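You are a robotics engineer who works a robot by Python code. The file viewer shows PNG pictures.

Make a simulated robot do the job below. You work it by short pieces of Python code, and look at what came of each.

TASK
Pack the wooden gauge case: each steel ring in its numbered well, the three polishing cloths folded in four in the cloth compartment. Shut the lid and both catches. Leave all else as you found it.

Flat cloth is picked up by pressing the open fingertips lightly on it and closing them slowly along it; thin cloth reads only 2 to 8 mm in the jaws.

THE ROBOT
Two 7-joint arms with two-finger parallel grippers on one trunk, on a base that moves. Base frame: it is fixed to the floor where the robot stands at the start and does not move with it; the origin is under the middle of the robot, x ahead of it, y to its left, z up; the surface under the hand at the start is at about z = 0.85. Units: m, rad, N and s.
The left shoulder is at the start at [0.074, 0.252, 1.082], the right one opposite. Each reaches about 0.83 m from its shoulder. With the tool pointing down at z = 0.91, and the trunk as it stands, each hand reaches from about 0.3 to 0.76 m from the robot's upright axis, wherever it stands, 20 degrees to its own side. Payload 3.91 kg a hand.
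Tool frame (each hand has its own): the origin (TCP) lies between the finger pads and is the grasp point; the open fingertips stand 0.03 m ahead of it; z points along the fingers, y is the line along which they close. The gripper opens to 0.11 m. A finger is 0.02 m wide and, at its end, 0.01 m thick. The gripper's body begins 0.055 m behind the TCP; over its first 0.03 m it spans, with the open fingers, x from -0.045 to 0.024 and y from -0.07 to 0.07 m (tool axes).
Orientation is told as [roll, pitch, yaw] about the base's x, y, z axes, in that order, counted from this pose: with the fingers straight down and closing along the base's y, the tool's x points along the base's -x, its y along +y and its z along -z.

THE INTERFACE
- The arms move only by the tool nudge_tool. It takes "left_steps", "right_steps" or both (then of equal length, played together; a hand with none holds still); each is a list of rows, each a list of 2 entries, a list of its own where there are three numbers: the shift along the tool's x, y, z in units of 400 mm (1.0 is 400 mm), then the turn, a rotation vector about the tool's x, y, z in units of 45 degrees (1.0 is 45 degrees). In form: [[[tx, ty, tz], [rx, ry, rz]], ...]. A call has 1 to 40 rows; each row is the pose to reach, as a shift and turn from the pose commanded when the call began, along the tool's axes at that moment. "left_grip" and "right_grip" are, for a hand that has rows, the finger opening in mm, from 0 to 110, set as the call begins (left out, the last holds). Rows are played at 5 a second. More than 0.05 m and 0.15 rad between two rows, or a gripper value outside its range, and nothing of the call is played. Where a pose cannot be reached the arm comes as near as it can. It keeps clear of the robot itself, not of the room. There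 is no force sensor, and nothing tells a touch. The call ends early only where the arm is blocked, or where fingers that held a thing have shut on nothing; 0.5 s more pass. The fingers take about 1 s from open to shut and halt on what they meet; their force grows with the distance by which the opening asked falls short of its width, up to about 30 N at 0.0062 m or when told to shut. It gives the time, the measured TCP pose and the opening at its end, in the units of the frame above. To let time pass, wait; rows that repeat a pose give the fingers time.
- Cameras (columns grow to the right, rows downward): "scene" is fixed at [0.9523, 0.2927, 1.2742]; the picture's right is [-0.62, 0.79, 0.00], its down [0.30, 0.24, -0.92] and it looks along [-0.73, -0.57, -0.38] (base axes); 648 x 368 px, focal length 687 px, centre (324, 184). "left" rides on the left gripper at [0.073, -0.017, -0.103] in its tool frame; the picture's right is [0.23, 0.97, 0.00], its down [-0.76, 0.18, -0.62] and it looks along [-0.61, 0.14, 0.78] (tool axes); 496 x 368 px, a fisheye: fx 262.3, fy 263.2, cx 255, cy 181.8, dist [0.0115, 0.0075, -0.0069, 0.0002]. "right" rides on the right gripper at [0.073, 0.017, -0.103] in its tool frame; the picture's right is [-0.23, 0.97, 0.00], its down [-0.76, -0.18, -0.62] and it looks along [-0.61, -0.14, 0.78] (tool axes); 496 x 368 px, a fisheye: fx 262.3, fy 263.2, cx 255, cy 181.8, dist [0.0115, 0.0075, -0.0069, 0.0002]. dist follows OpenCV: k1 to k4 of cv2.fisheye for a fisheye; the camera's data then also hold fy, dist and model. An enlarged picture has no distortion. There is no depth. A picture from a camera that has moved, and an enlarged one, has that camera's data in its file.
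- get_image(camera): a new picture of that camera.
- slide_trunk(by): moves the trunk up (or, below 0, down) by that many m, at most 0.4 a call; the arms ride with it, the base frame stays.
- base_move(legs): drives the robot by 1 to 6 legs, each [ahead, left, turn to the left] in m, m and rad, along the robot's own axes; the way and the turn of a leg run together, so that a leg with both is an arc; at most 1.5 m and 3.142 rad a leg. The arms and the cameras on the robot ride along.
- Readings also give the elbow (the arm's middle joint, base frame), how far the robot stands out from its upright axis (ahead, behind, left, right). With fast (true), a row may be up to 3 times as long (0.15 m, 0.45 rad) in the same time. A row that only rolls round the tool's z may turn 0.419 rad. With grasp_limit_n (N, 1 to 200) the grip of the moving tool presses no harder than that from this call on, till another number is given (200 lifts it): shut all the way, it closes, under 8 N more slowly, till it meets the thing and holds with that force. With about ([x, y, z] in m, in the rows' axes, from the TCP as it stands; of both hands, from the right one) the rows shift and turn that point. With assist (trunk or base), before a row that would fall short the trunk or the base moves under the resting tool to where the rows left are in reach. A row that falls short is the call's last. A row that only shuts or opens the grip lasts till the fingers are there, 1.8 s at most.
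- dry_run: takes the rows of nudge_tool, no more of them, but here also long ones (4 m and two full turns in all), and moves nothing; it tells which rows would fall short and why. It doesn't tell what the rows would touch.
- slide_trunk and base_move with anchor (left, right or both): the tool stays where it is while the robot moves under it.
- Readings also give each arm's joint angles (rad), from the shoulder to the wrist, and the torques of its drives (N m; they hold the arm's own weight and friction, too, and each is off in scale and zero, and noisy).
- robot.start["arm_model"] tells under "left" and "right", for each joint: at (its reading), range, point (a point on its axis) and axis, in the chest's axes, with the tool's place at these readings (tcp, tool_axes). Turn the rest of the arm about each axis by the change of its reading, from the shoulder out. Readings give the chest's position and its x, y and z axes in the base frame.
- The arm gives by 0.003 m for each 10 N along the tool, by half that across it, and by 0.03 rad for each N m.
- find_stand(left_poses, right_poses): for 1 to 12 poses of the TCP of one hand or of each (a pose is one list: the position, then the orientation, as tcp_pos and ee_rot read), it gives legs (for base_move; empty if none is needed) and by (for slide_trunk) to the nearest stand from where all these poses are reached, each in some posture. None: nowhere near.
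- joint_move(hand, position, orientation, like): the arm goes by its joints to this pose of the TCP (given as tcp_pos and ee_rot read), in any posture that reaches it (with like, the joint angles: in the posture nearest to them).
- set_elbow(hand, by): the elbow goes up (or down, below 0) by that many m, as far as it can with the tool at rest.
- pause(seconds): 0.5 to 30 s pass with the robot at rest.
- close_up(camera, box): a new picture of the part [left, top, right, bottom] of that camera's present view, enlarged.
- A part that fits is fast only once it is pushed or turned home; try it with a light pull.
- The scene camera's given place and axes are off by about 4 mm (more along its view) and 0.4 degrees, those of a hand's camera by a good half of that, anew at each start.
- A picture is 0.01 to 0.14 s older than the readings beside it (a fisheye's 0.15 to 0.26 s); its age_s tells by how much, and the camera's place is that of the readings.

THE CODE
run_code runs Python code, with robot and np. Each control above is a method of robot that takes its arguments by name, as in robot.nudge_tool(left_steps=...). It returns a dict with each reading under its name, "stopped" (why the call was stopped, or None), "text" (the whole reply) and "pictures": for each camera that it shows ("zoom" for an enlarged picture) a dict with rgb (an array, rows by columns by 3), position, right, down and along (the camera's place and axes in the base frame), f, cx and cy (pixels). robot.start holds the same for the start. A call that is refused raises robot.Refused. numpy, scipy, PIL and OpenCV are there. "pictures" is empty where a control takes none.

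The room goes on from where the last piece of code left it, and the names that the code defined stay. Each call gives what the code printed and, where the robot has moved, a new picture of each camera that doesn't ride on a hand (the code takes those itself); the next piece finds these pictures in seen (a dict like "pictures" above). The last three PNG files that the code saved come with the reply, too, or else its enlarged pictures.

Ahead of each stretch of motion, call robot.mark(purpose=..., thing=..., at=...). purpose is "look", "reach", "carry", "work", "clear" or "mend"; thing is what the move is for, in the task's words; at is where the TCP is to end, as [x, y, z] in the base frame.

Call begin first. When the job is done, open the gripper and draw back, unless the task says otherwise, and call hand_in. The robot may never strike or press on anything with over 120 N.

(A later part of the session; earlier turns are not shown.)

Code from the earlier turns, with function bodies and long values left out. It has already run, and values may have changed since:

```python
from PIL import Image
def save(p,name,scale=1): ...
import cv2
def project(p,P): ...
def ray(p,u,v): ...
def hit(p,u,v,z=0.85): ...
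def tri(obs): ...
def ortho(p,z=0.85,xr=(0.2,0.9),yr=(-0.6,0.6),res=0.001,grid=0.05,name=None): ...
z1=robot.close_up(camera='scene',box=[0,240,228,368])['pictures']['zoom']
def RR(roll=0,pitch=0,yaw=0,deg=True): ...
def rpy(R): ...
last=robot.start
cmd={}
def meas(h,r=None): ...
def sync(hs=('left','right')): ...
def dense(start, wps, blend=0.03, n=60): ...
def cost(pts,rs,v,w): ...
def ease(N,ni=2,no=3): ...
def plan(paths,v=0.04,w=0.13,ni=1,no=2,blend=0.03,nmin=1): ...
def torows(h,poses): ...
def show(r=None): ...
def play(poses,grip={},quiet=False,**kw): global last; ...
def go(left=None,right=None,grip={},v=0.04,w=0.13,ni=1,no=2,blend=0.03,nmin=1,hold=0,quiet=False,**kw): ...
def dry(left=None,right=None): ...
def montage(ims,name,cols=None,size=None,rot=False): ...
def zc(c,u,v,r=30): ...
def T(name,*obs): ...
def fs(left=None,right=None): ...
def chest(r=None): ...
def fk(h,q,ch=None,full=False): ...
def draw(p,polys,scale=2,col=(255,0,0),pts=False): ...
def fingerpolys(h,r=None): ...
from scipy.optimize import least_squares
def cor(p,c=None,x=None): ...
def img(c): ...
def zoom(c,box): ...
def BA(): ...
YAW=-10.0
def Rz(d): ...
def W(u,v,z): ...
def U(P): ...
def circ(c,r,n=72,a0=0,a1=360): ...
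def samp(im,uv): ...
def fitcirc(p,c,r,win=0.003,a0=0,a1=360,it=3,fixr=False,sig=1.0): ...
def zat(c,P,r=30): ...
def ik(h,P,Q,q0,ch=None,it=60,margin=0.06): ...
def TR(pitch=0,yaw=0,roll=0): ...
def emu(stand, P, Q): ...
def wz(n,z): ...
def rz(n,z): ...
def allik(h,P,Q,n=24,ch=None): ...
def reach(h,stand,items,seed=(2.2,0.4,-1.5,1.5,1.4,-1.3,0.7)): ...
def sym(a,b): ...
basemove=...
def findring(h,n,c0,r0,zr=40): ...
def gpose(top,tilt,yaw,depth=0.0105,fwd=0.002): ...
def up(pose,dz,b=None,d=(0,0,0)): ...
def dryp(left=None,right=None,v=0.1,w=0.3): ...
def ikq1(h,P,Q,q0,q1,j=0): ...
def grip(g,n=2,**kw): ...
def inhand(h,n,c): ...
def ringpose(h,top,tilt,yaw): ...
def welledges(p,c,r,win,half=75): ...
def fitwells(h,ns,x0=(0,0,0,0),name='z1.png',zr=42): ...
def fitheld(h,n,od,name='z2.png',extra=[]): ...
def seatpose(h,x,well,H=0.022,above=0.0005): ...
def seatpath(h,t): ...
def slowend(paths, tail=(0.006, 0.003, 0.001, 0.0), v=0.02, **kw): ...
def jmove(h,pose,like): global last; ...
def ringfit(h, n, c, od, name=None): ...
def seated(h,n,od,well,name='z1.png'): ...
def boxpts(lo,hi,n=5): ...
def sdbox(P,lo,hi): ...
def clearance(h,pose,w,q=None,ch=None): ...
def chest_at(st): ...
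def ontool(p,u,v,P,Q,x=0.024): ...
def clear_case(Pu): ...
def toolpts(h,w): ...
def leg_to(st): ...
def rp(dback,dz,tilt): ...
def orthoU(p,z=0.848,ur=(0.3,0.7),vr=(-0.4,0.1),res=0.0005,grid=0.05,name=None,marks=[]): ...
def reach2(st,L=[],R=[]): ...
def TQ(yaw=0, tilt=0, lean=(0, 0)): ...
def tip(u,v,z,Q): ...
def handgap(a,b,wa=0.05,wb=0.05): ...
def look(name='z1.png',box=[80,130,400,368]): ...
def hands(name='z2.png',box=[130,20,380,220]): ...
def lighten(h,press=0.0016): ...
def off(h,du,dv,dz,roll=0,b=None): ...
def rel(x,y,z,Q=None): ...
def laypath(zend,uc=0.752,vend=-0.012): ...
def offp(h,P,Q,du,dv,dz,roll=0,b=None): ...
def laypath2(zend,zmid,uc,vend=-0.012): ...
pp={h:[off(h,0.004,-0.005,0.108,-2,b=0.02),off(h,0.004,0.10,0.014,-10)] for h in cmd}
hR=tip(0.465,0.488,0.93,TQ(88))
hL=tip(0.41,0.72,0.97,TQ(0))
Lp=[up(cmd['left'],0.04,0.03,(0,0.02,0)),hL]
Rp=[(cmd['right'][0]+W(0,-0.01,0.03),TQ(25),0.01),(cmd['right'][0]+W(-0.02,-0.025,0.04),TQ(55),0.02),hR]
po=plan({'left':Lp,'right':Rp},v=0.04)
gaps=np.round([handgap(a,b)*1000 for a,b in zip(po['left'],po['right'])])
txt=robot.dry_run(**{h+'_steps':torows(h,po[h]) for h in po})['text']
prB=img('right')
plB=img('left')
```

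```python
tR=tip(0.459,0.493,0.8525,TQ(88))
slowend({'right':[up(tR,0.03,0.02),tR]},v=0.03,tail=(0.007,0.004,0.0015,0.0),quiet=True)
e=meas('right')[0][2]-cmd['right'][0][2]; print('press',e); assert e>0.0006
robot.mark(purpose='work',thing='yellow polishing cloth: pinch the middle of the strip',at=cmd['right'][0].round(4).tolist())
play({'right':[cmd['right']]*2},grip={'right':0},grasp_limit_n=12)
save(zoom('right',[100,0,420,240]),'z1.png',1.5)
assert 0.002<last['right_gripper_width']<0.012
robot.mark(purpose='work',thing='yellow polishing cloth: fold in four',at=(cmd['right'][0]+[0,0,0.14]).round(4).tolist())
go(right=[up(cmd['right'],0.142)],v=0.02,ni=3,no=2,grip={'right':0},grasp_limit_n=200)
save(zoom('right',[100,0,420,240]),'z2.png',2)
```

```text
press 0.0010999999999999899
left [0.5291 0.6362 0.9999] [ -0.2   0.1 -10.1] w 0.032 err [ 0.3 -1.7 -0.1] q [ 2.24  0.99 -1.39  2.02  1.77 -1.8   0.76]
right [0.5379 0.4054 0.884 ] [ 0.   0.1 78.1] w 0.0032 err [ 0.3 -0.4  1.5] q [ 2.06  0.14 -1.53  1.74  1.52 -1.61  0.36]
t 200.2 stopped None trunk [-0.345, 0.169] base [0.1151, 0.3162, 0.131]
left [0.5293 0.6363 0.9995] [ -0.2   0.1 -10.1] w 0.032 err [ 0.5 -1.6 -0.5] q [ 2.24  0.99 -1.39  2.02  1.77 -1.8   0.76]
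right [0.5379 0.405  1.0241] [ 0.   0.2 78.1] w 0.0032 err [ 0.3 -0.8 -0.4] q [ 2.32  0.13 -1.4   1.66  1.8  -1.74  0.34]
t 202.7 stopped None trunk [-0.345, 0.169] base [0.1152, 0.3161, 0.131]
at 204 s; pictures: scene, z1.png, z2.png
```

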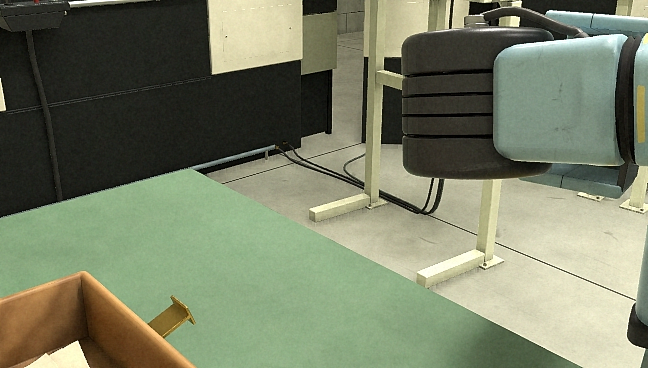

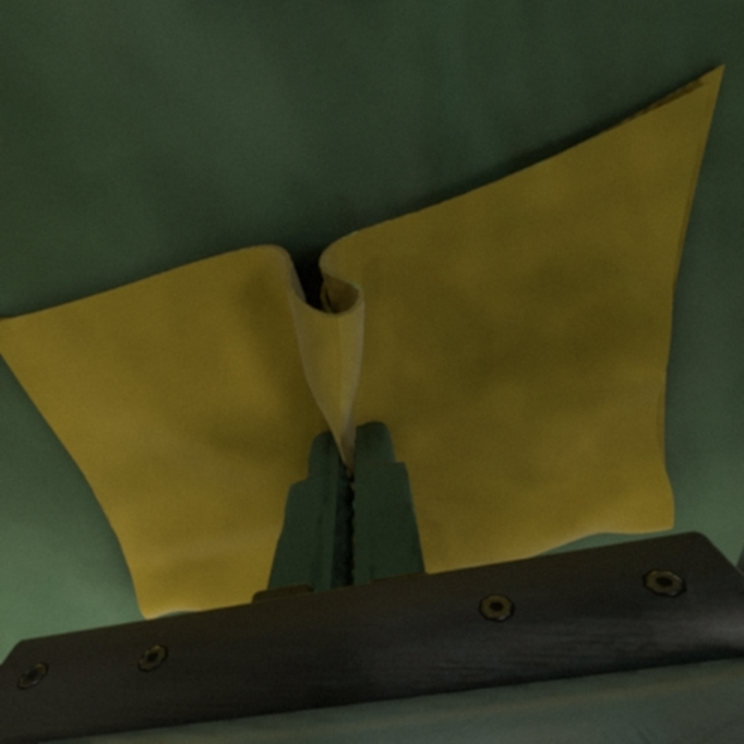

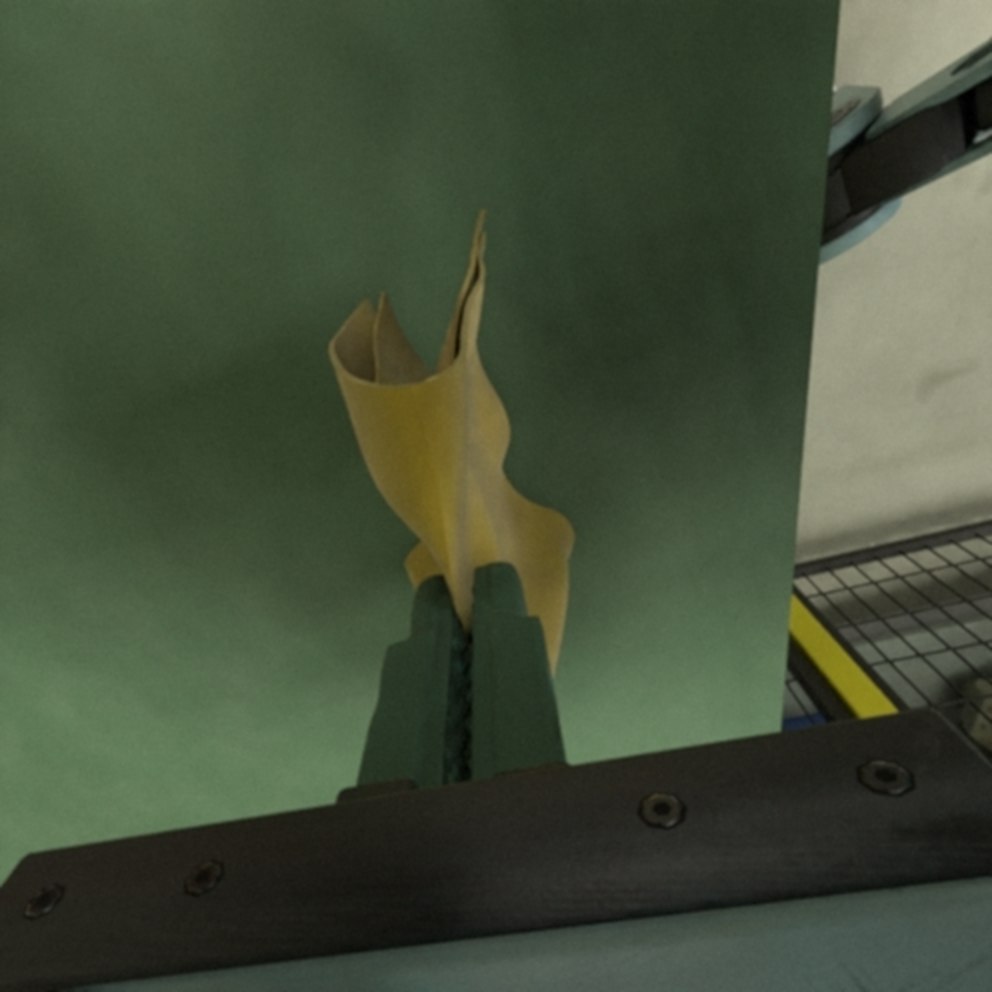

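```python
st5=(0.145,0.11,2)
def LQ(t): return TQ(90,0,(t,0))
items_R=[('p0',*tip(0.77,-0.25,1.0,TQ(0))),('end',*tip(0.77,-0.012,0.90,TQ(0,0,(0,-15)))),('lidtop',*tip(0.925,-0.09,1.12,LQ(38))),('lidpre',*tip(0.915,-0.09,1.17,LQ(38))),('lidmid',*tip(0.76,-0.09,1.09,LQ(42))),('lidend',*tip(0.675,-0.09,0.95,LQ(42))),('c0',*tip(0.60,-0.048,0.89,TQ(0,25))),('c1',*tip(0.635,-0.048,0.93,TQ(0,25)))]
items_L=[('c0',*tip(0.60,0.285,0.89,TQ(0,25))),('c1',*tip(0.635,0.285,0.93,TQ(0,25)))]
print(reach2(st5,L=items_L,R=items_R))
print(dry(right=[emu(st5,P,Q) for _,P,Q in items_R]))
print(dry(left=[emu(st5,P,Q) for _,P,Q in items_L]))
```

```text
l.c0:ok(0.8,2.3,1.5) l.c1:ok(0.8,2.2,1.4) r.p0:ok(0.8,1.2,0.4) r.end:ok(0.2,1.1,0.9) r.lidtop:ok(0.4,0.9,-1.0) r.lidpre:ok(0.3,0.8,-1.1) r.lidmid:ok(0.8,1.9,-0.4) r.lidend:ok(0.9,2.3,-0.1) r.c0:ok(0.8,2.4,1.6) r.c1:ok(0.8,2.3,1.5)
every row is in reach
every row is in reach
at 204 s; pictures: scene
```

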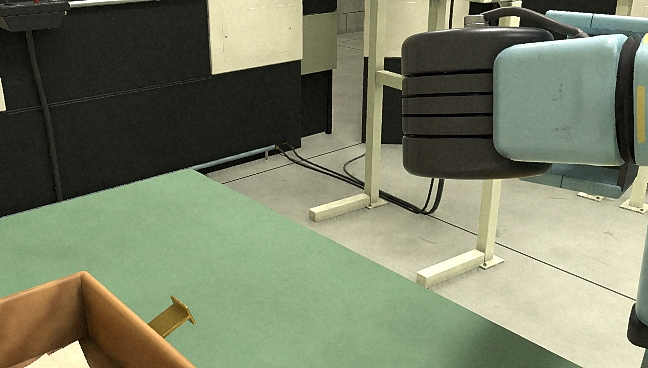

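```python
pre=emu(st5,*tip(0.745,-0.25,1.065,TQ(0))); print(U(pre[0]))
Rp=[tip(0.50,0.45,1.066,TQ(75))+(0.06,),pre]
txt=dryp(right=Rp,v=0.035); print(txt); assert 'every row' in txt
robot.mark(purpose='carry',thing='yellow polishing cloth to the cloth compartment',at=tip(0.77,-0.012,0.902,TQ(0,0,(0,-15)))[0].round(4).tolist())
go(right=Rp,v=0.035,ni=2,no=3,quiet=True)
prE=img('right'); save(prE,'z1.png',2)
basemove(leg_to(st5))
for h in cmd: cmd[h]=meas(h)
bx,by,bh=last['robot x, y, heading']; print('stand',U([bx,by,0]),np.degrees(bh)-YAW)
prF=img('right'); plF=img('left'); montage([plF,prF],'z2.png',size=800)
P,Q=meas('right'); tp=U(P+0.03*Q[:,2]); print(tp)
```

```text
[0.73296246 0.14480571 1.095     ]
every row is in reach
left [0.647  0.2771 0.9998] [ -0.2   0.1 -25.8] w 0.032 err [ 0.1  1.8 -0.2] q [ 2.24  0.99 -1.39  2.02  1.77 -1.8   0.76]
right [ 0.6874 -0.3805  1.0947] [  0.   -0.1 -10.2] w 0.0032 err [-1.8  2.5 -0.3] q [ 2.53  0.79 -1.65  1.18  1.76 -1.88  0.44]
t 211.6 stopped None trunk [-0.345, 0.169] base [0.1618, 0.0771, -0.142]
stand [0.14595362 0.10402495 0.        ] 1.8639993091423115
[ 0.74308998 -0.2553538   1.06470006]
at 212 s; pictures: scene, z1.png, z2.png
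```

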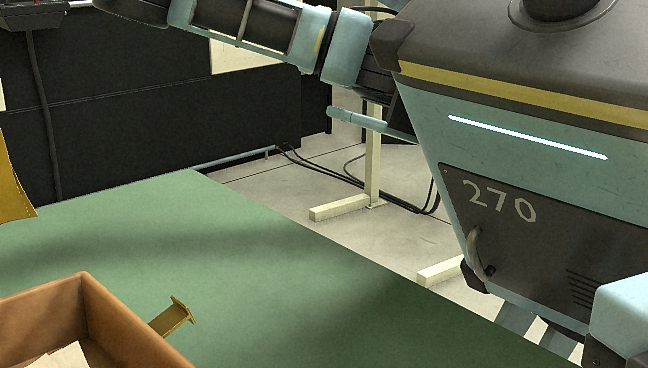

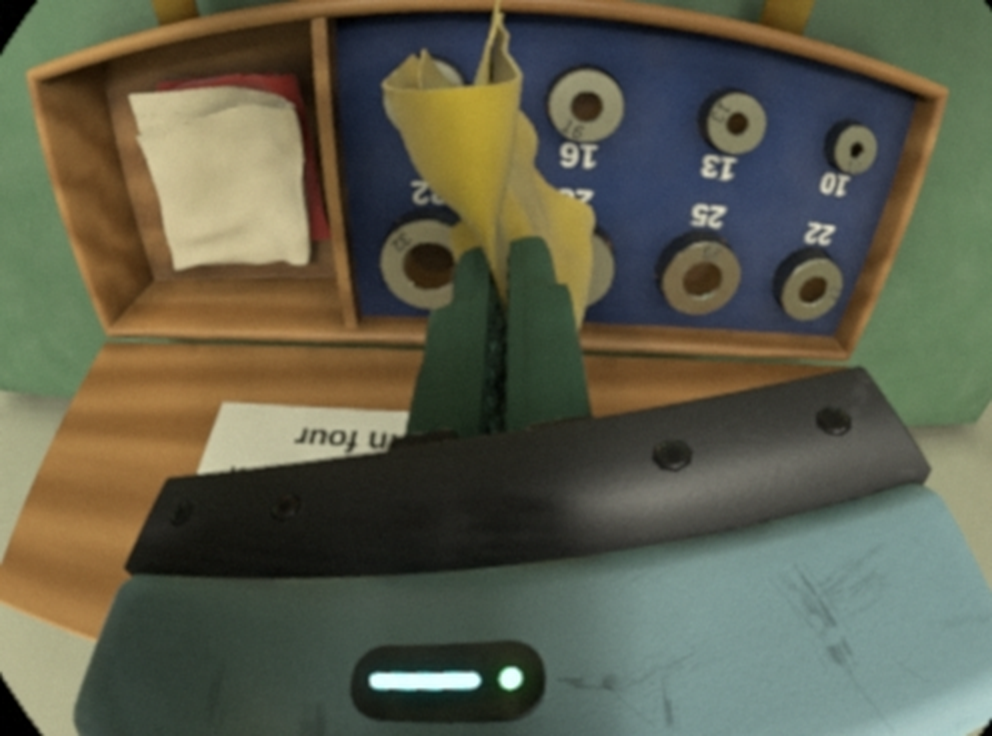

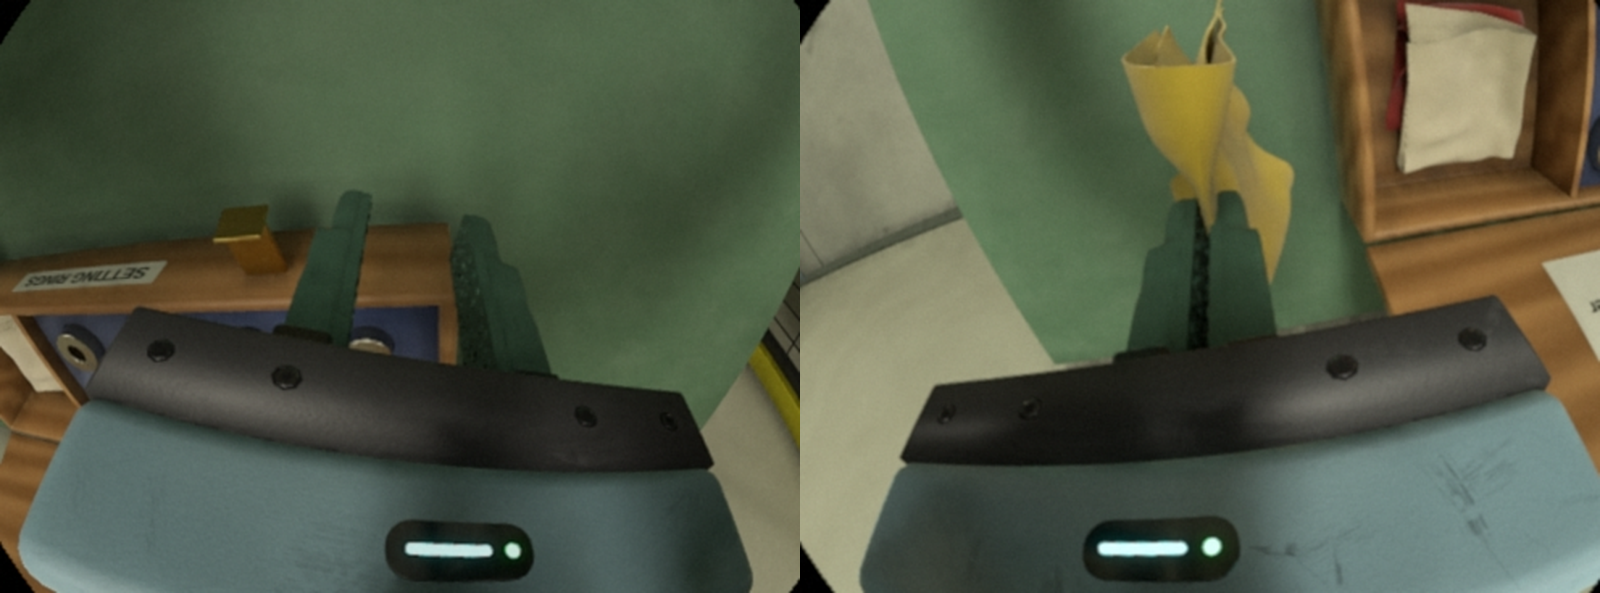

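```python
zF=zoom('right',[300,0,496,180]); orthoU(zF,z=0.926,ur=(0.64,0.9),vr=(-0.2,0.08),res=0.0004,grid=0.02,name='z2.png'); save(zF,'z1.png',2)
for nm,a_,b_ in (('beige far right',(176,268),(1399-800,171)),('beige near right',(130,93),(1408-800,4)),('beige far left',(310,264),(1515-800,157))):
    X,e=tri([(prE,a_[0]/2,a_[1]/2),(prF,b_[0]*496/800,b_[1]*496/800)]); print(nm,np.round(U(X),3),e)
```

```text
beige far right [ 0.832 -0.113  0.876] [array([-0. , -0.8]), array([0.2, 0.9])]
beige near right [ 0.692 -0.103  0.892] [array([0. , 0.1]), array([-0. , -0.1])]
beige far left [0.831 0.006 0.88 ] [array([-0. , -0.3]), array([0.1, 0.3])]
at 212 s; pictures: z2.png, z1.png
```

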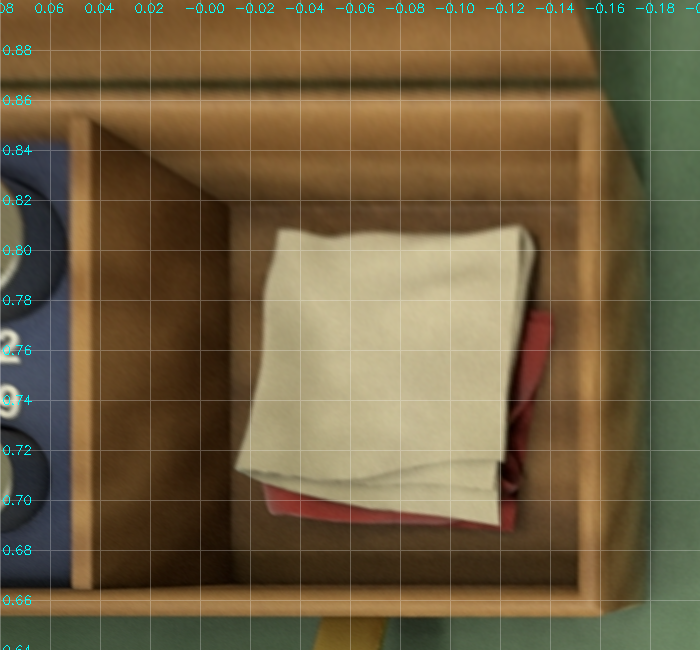

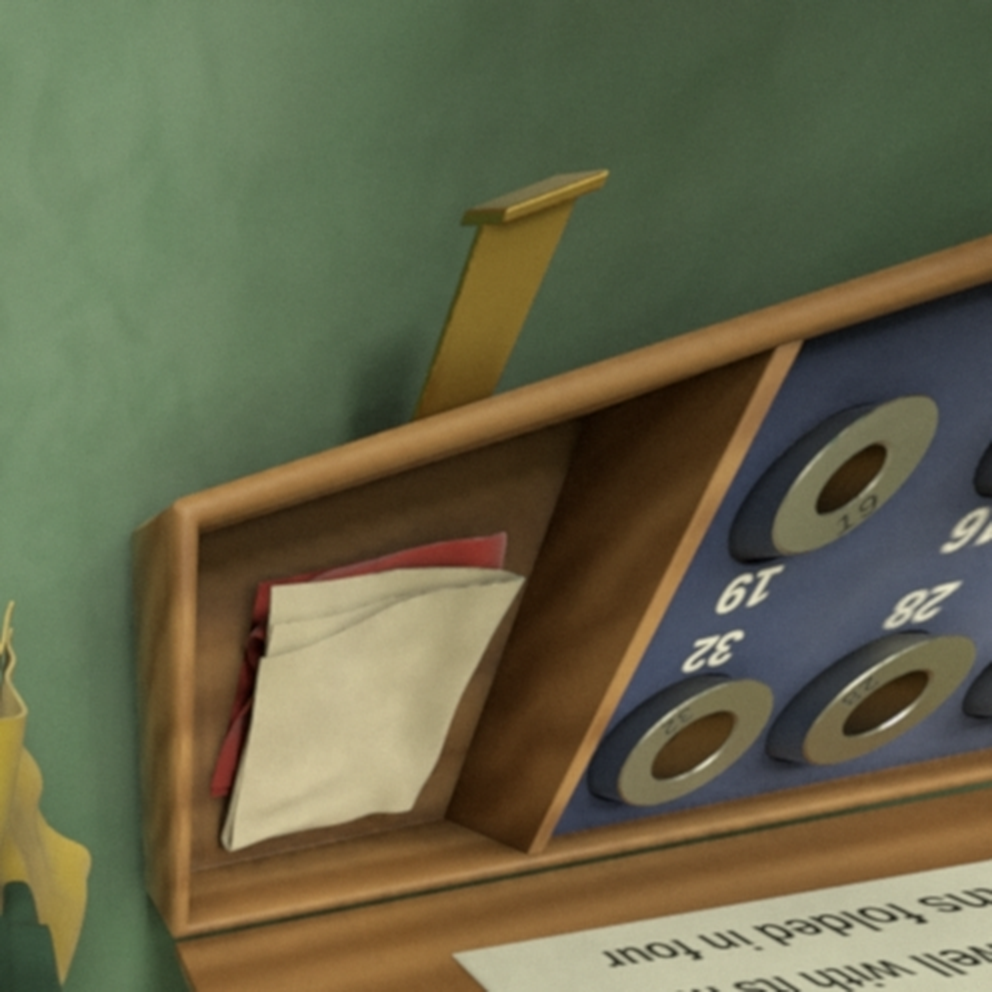

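```python
Rp=[tip(0.768,-0.235,0.998,TQ(0))+(0.04,)]+laypath2(0.901,0.942,0.768,vend=-0.01); txt=dryp(right=Rp,v=0.02); print(txt); assert 'every row' in txt
go(right=Rp,v=0.018,ni=2,no=3)
save(img('right'),'r.png',2)
```

```text
every row is in reach
left [0.647  0.2765 0.9998] [ -0.2   0.1 -25.8] w 0.032 err [ 0.  -0.6  0. ] q [ 2.25  0.98 -1.38  2.02  1.78 -1.8   0.76]
right [ 0.7567 -0.1367  0.9296] [-15.1   0.2  -9.9] w 0.0032 err [ 0.8 -1.1 -0.4] q [ 2.28  0.21 -1.76  1.12  1.62 -1.71  0.9 ]
t 216.2 stopped None trunk [-0.345, 0.169] base [0.1618, 0.0767, -0.143]
at 216 s; pictures: scene, r.png
```

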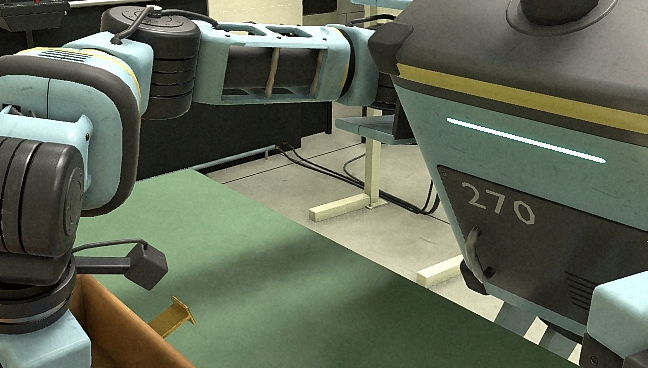

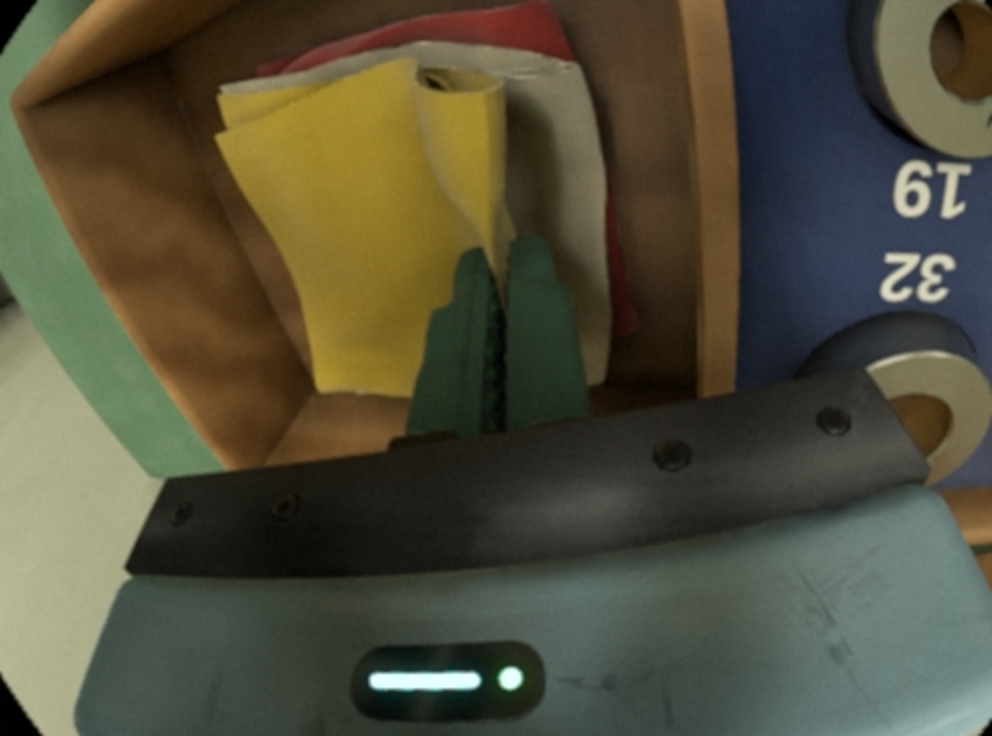

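```python
tw=tip(0.755,-0.045,1.02,TQ(20))
robot.mark(purpose='clear',thing='yellow polishing cloth',at=tw[0].round(4).tolist())
po=plan({'right':[up(cmd['right'],0.06,0.03),tw]},v=0.025,ni=2,no=2); po['right']=[cmd['right']]*2+po['right']
play(po,grip={'right':28})
zD3=zoom('right',[90,0,380,200]); save(zD3,'z1.png',2)
orthoU(zD3,z=0.89,ur=(0.65,0.88),vr=(-0.18,0.07),res=0.0003,grid=0.02,name='z2.png')
prG=img('right'); save(prG,'r.png',2)
```

```text
left [0.647  0.2766 0.9997] [ -0.2   0.1 -25.8] w 0.032 err [ 0.  -0.5 -0.1] q [ 2.24  0.99 -1.39  2.02  1.77 -1.8   0.76]
right [ 0.7359 -0.1766  1.0498] [ 0.  -0.2  9.8] w 0.028 err [ 0.2 -1.2 -0.2] q [ 2.41  0.43 -1.58  1.22  1.79 -1.76  0.49]
t 219.3 stopped None trunk [-0.345, 0.169] base [0.1618, 0.0767, -0.143]
at 219 s; pictures: scene, z1.png, z2.png, r.png
```

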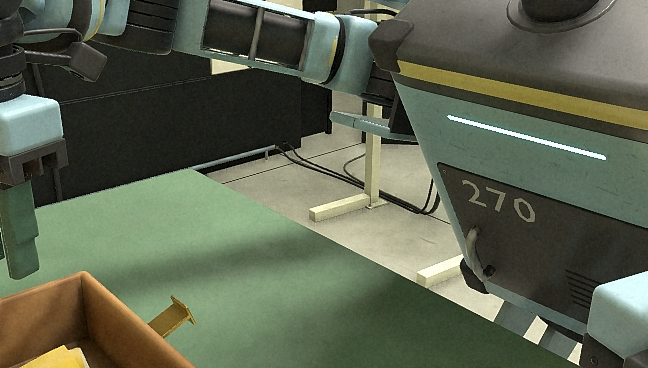

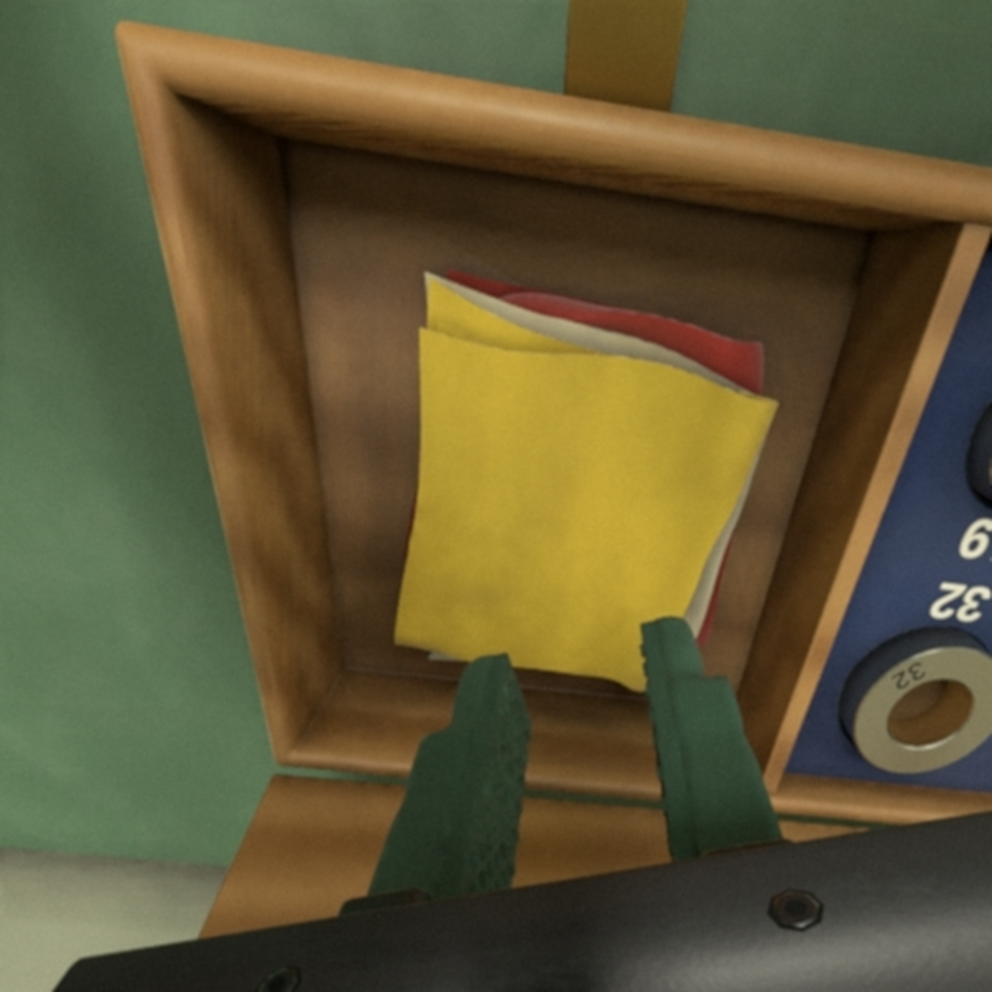

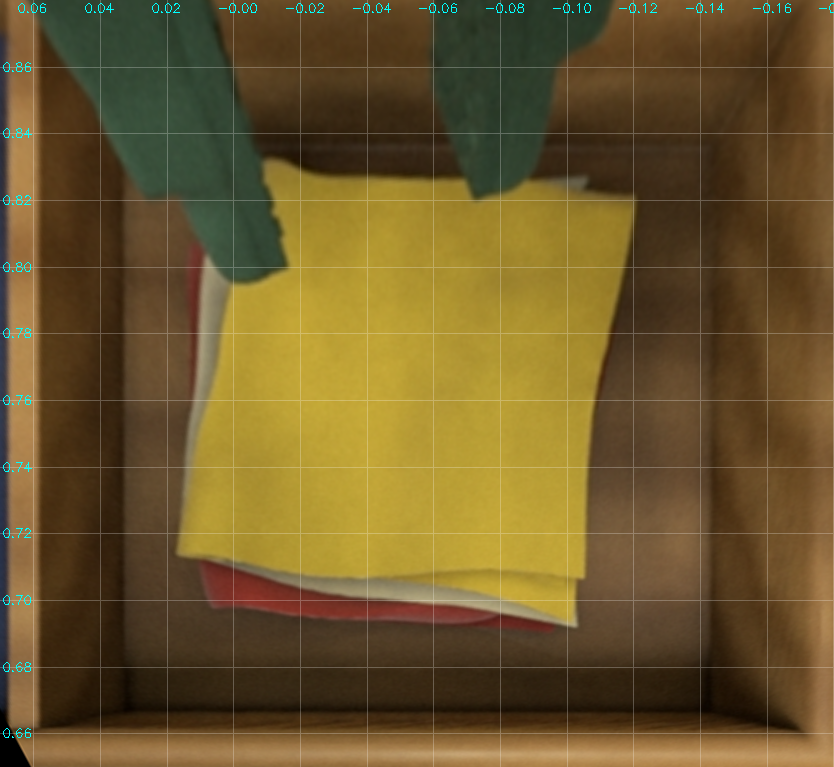

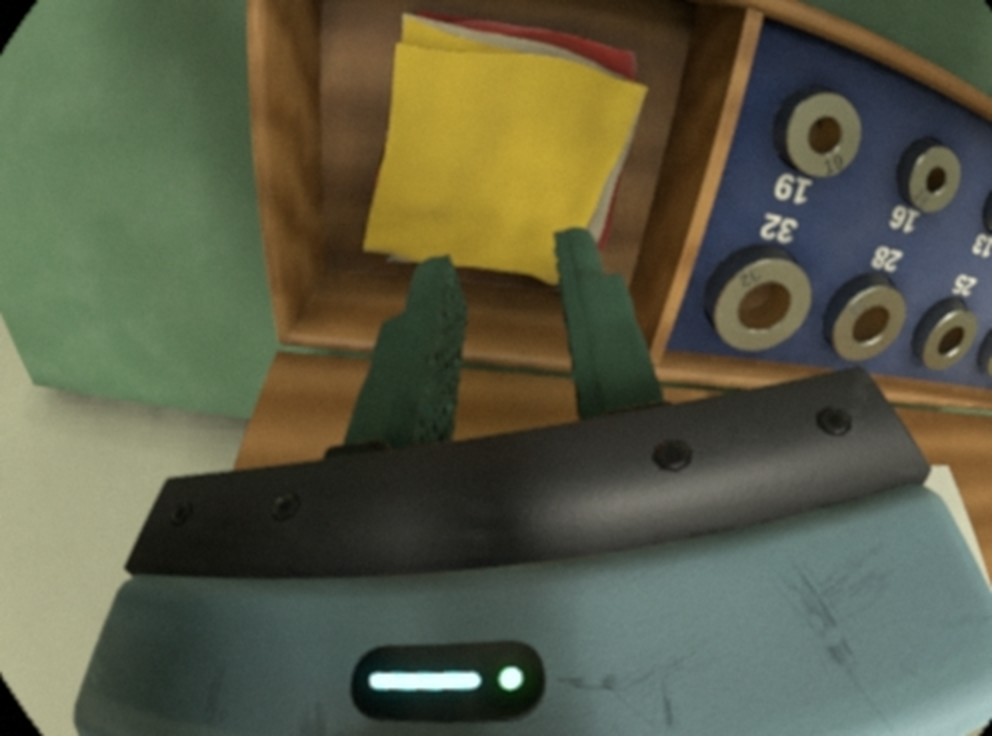

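```python
preL=tip(0.905,-0.09,1.168,LQ(38))
Rp=[tip(0.80,-0.08,1.14,TQ(70,0,(25,0)))+(0.06,),preL]
po=plan({'right':Rp},v=0.035,ni=2,no=3); cl=np.round([clearance('right',p,0.046)[0]*1000 for p in po['right']]); print(cl)
txt=robot.dry_run(right_steps=torows('right',po['right']))['text']; print(txt); assert 'every row' in txt and cl.min()>8
robot.mark(purpose='reach',thing='lid of the gauge case',at=tip(0.922,-0.09,1.118,LQ(38))[0].round(4).tolist())
play(po,grip={'right':46})
prH=img('right'); save(prH,'r.png',2)
def lidpolys(H=(0.8657,0.931),th=104,L=0.208,T=0.011,v0=-0.1625,v1=0.40):
    t=np.radians(th); e=np.array([-np.cos(t),np.sin(t)]); n=np.array([np.sin(t),np.cos(t)]); H=np.array(H)
    c=[H,H+L*e,H+L*e+T*n,H+T*n,H]
    seg=lambda a,b:np.linspace(a,b,25)
    out=[np.concatenate([seg(W(a[0],v,a[1]),W(b[0],v,b[1])) for a,b in zip(c[:-1],c[1:])]) for v in (v0,v1)]
    return out+[seg(W(a[0],v0,a[1]),W(a[0],v1,a[1])) for a in c[:3]]
zH=zoom('right',[110,0,400,240]); Image.fromarray(draw(zH,lidpolys(),2)).save('z1.png')
```

```text
[ 98. 104. 100.  97.  94.  91.  87.  82.  76.  61.  48.  43.  40.  35.]
every row is in reach
left [0.6471 0.2766 0.9998] [ -0.2   0.1 -25.8] w 0.032 err [ 0.1 -0.5  0. ] q [ 2.25  0.99 -1.39  2.02  1.77 -1.8   0.76]
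right [ 0.8579 -0.2435  1.1912] [-37.7  -0.1  80. ] w 0.0464 err [ 0.5 -0.9 -0.4] q [ 2.55  0.36 -1.54  0.88  1.43 -1.41 -1.01]
t 222.4 stopped None trunk [-0.345, 0.169] base [0.1618, 0.0768, -0.143]
at 222 s; pictures: scene, r.png, z1.png
```

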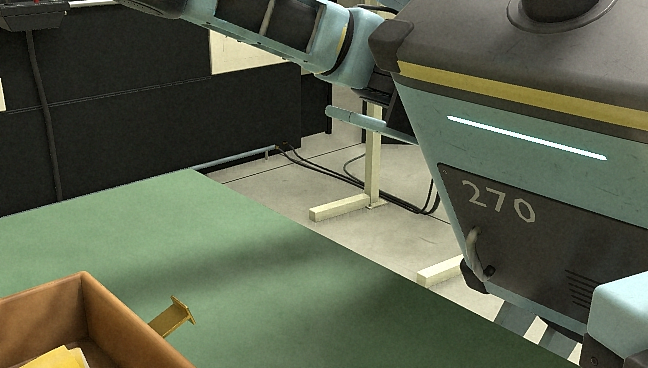

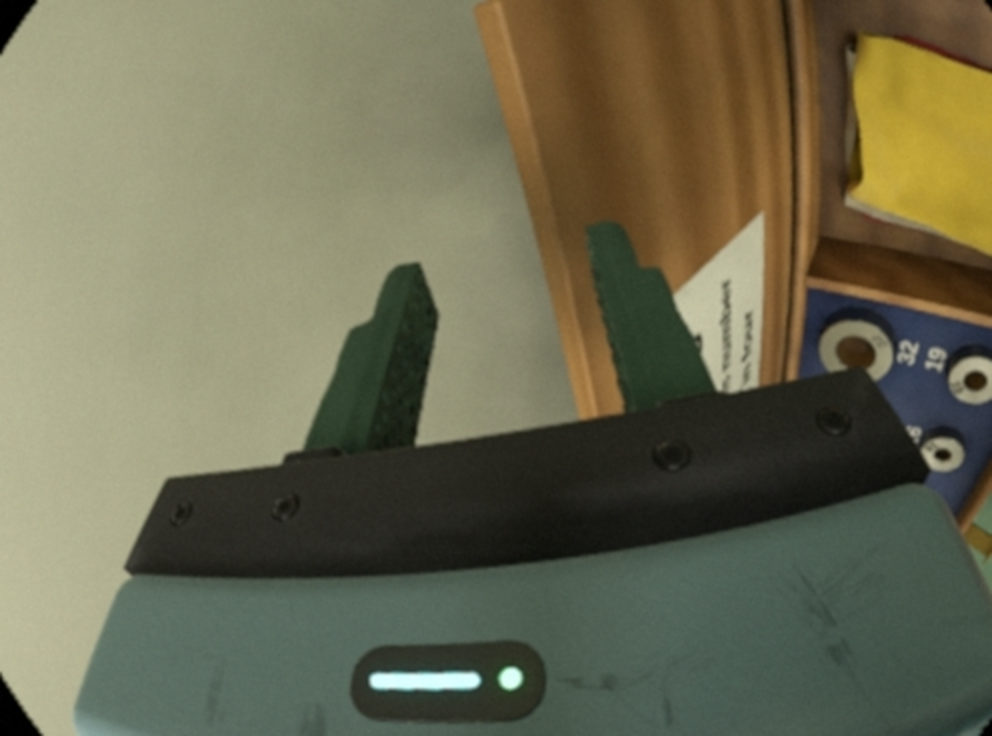

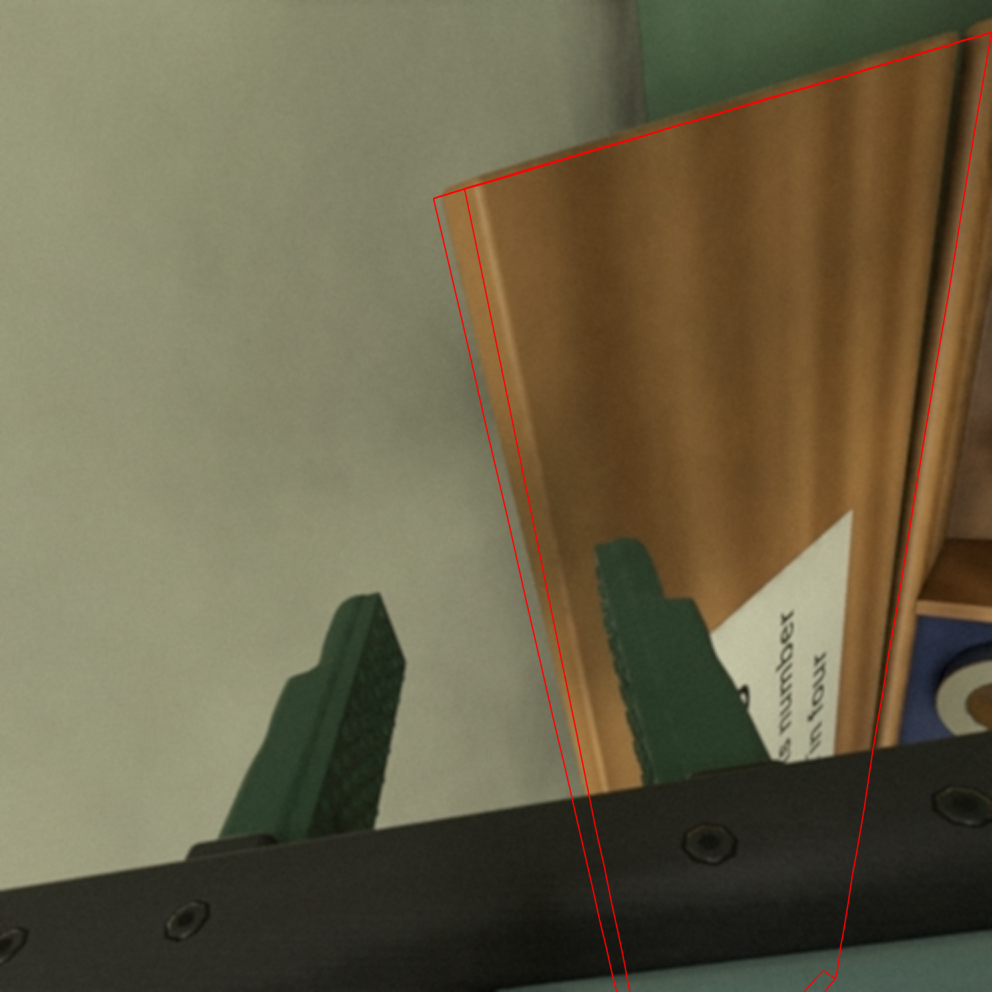

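```python
def uzline(p,a,b):
    d=U(ray(p,a,b))[[0,2]]; return U(p['position'])[[0,2]],d/np.linalg.norm(d)
def uzint(ls):
    A=np.zeros((2,2)); b=np.zeros(2)
    for o,d in ls: M=np.eye(2)-np.outer(d,d); A+=M; b+=M@o
    return np.linalg.solve(A,b)
top_in=uzint([uzline(prE,50/2,622/2),uzline(zH,483/2,215/2)]); print('top inner edge',top_in)
print('v of side',U(hit(zH,478/2,182/2,top_in[1])))
Hh=np.array([0.865,0.928]); d=top_in-Hh; print('L',np.linalg.norm(d),'angle',np.degrees(np.arctan2(d[1],-d[0])))
o,dd=uzline(zH,483/2,215/2); 
for Lx in (0.205,0.21,0.213):
    t=least_squares(lambda t:np.linalg.norm(o+dd*t[0]-Hh)-Lx,[0.15]).x[0]; q=o+dd*t; print(Lx,q,np.degrees(np.arctan2((q-Hh)[1],-(q-Hh)[0])))
o2,d2=uzline(zH,450/2,215/2); t=least_squares(lambda t:np.linalg.norm(o2+d2*t[0]-Hh)-0.2095,[0.15]).x[0]; print('outer',o2+d2*t)
```

```text
top inner edge [0.91114434 1.13471501]
v of side [ 0.91079827 -0.16282245  1.13471501]
L 0.21180272585312565 angle 102.583647600116
0.205 [0.91824113 1.12596561] 105.05302356677484
0.21 [0.9129865  1.13244387] 103.2091965392786
0.213 [0.90993471 1.13620632] 102.17867942009786
outer [0.92444959 1.12888802]
at 222 s; pictures: none, as the robot has not moved
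```

```python
Hh=np.array([0.865,0.928]); LL=0.2113; TT=0.0115; wl_=0.0464; vl=-0.09
def lidgeo(th,tau):
    t=np.radians(th); s=np.radians(tau)
    e=np.array([-np.cos(t),np.sin(t)]); n=np.array([np.sin(t),np.cos(t)]); d=np.array([np.sin(s),-np.cos(s)]); m=np.array([np.cos(s),np.sin(s)])
    I=Hh+LL*e; return e,n,d,m,I,I+TT*n
def fromF(F,tau):
    s=np.radians(tau); c=F+wl_/2*np.array([np.cos(s),np.sin(s)]); return tip(c[0],vl,c[1],LQ(tau))
def pullF(th,tau,a=0.017):
    e,n,d,m,I,C=lidgeo(th,tau); return C+a*d-wl_*m
def restF(th,tau,b):
    e,n,d,m,I,C=lidgeo(th,tau); return I-b*e if tau-(90-th)>0 else I+b*d
th0=102.8; e,n,d,m,I,C=lidgeo(th0,38); F0=pullF(th0,38)+0.002*n
Rp=[fromF(F0+0.028*e,38)+(0.01,),fromF(F0,38)]
print([np.round(U(p[0]+0.03*p[1][:,2]),4) for p in Rp],dryp(right=Rp,v=0.02))
go(right=Rp,v=0.014,ni=1,no=2)
zH2=zoom('right',[150,20,380,230]); Image.fromarray(draw(zH2,lidpolys(Hh,th0,LL,TT),2)).save('z1.png')
```

```text
[array([ 0.9234, -0.09  ,  1.1307]), array([ 0.9172, -0.09  ,  1.1034])] every row is in reach
left [0.6461 0.2764 1.0001] [ -0.2   0.  -25.8] w 0.032 err [-0.9 -0.7  0.3] q [ 2.24  0.99 -1.39  2.02  1.77 -1.8   0.76]
right [ 0.8673 -0.2448  1.1285] [-37.5  -0.2  80.2] w 0.0472 err [-2.1 -0.1  1.5] q [ 2.46  0.41 -1.58  1.    1.39 -1.32 -0.94]
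t 224.1 stopped None trunk [-0.345, 0.169] base [0.1619, 0.0767, -0.143]
at 224 s; pictures: scene, z1.png
```

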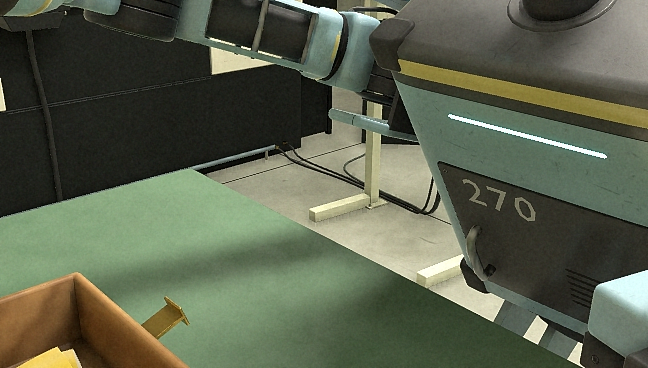

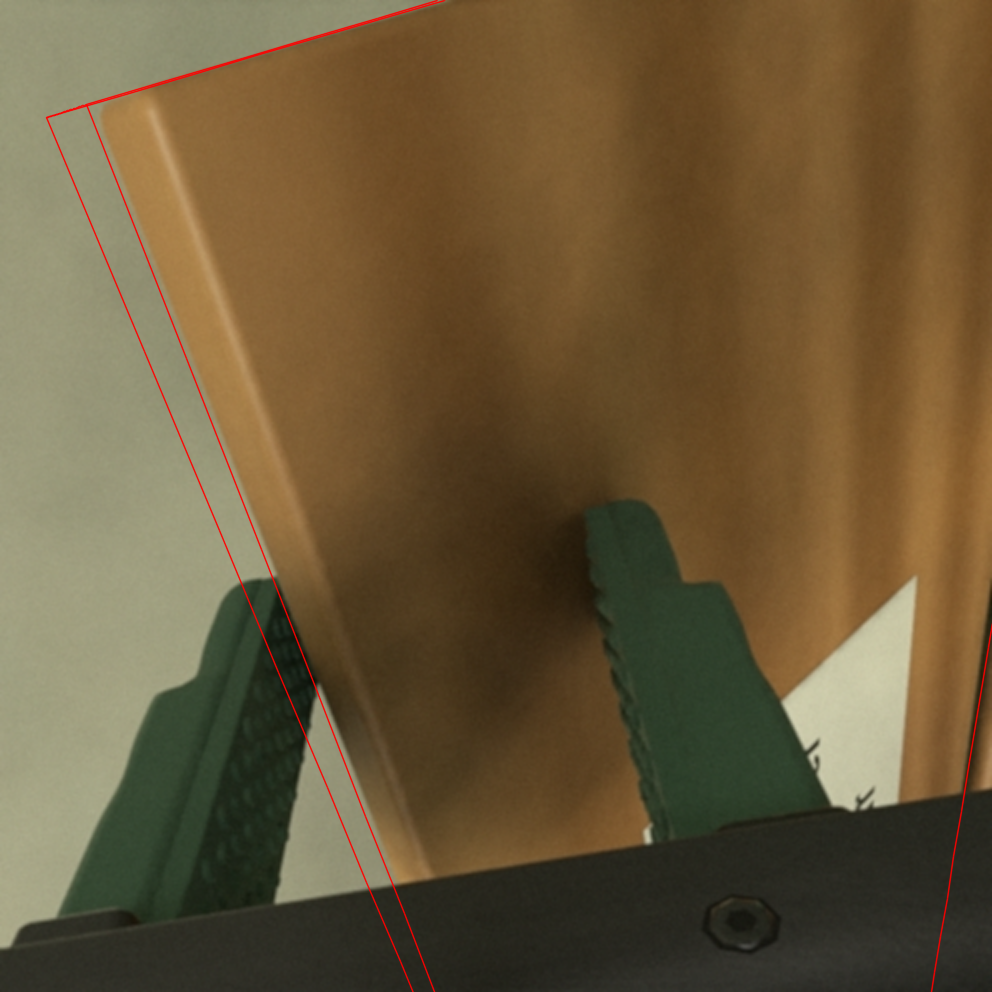

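```python
prI=img('right'); plI=img('left'); save(prI,'r.png',2)
z1n=zoom('scene',[0,240,228,368]); 
montage([cv2.addWeighted(z1['rgb'],0.5,z1n['rgb'],0.5,0),cv2.resize(cv2.addWeighted(plF['rgb'],0.5,plI['rgb'],0.5,0),(648,481))],'z1.png',size=900)
for nm,(a_,b_) in dict(inner=(163,135),outer=(108,135),inner2=(428,865),outer2=(392,870)).items():
    o,dd=uzline(zH2,a_/2,b_/2); print(nm,o,dd,'at z=1.134',o+dd*(1.134-o[1])/dd[1],'z=1.124',o+dd*(1.124-o[1])/dd[1])
print(uzline(zH,483/2,215/2),uzline(prE,25,311))
print(last['right_joint torques'])
```

```text
inner [0.81997603 1.19676173] [ 0.79499636 -0.60661421] at z=1.134 [0.90222821 1.134     ] z=1.124 [0.91533368 1.124     ]
outer [0.81997603 1.19676173] [ 0.82131192 -0.57047939] at z=1.134 [0.91033328 1.134     ] z=1.124 [0.92473016 1.124     ]
inner2 [0.81997603 1.19676173] [ 0.79065612 -0.61226048] at z=1.134 [0.90102477 1.134     ] z=1.124 [0.91393849 1.124     ]
outer2 [0.81997603 1.19676173] [ 0.82200239 -0.56948404] at z=1.134 [0.91056731 1.134     ] z=1.124 [0.92500147 1.124     ]
(array([0.8102069 , 1.25915742]), array([ 0.62994574, -0.77663914])) (array([0.6606925 , 1.19488346]), array([ 0.97233441, -0.23359324]))
[27.64, -0.2, 5.4, -2.88, -0.98, 1.82, 0.22]
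at 224 s; pictures: r.png, z1.png
```

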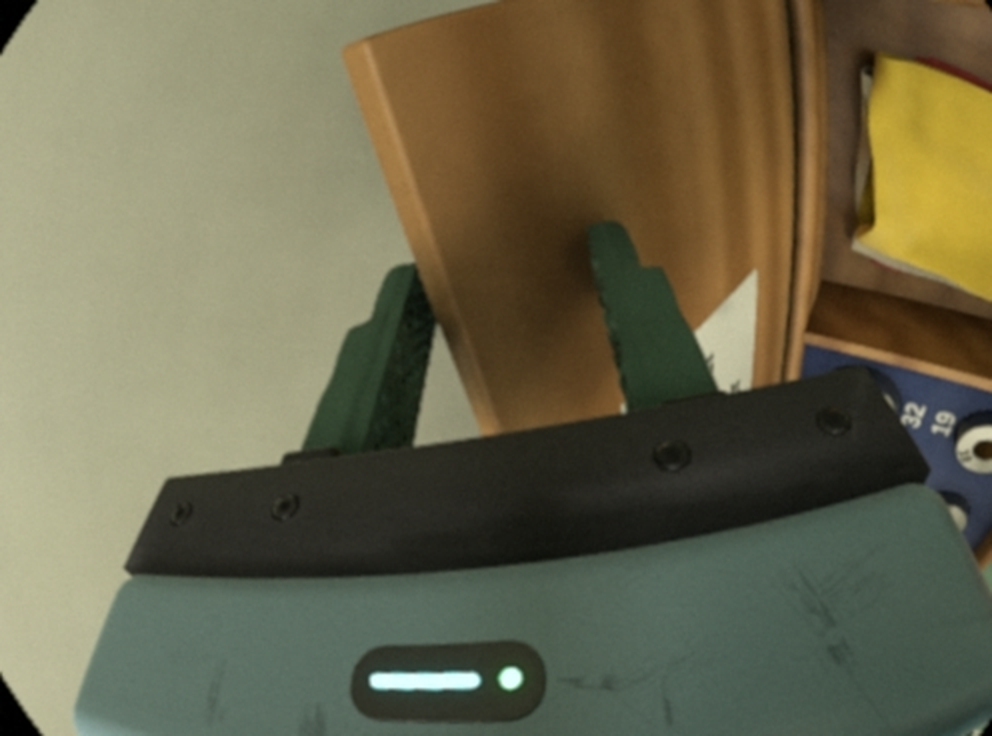

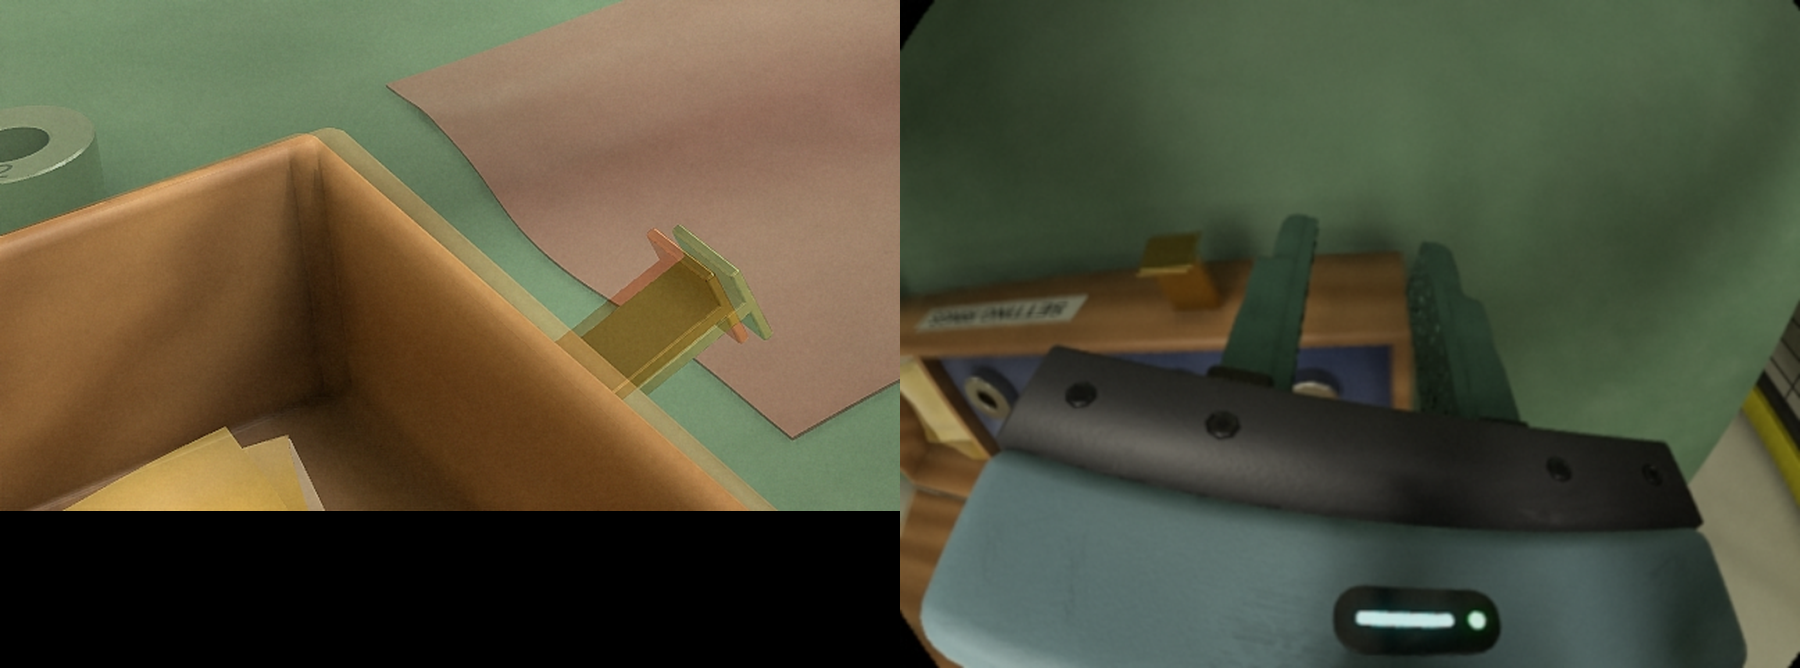

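```python
robot.mark(purpose='work',thing='lid of the gauge case: swing it shut',at=fromF(np.array([0.662,0.933]),45)[0].round(4).tolist())
go(right=[(cmd['right'][0]+W(-0.016,0,0.0),cmd['right'][1])],v=0.01,ni=1,no=1)
print(last['right_joint torques'])
zH3=zoom('right',[150,20,380,230]); save(zH3,'z1.png',2); prJ=img('right')
z1m=zoom('scene',[0,240,228,368]); montage([cv2.addWeighted(z1m['rgb'],0.5,z1n['rgb'],0.5,0)],'z2.png',size=900)
```

```text
left [0.6471 0.2764 0.9997] [ -0.2   0.1 -25.8] w 0.032 err [ 0.1 -0.7 -0.1] q [ 2.24  0.99 -1.39  2.02  1.77 -1.8   0.76]
right [ 0.854  -0.2432  1.1284] [-38.2  -0.1  80. ] w 0.0468 err [ 0.3 -1.3  1.4] q [ 2.46  0.47 -1.58  1.11  1.37 -1.32 -0.87]
t 225.2 stopped None trunk [-0.345, 0.169] base [0.1619, 0.0767, -0.143]
[24.99, -0.46, 5.28, -1.1, 0.01, -0.09, 0.27]
at 225 s; pictures: scene, z1.png, z2.png
```

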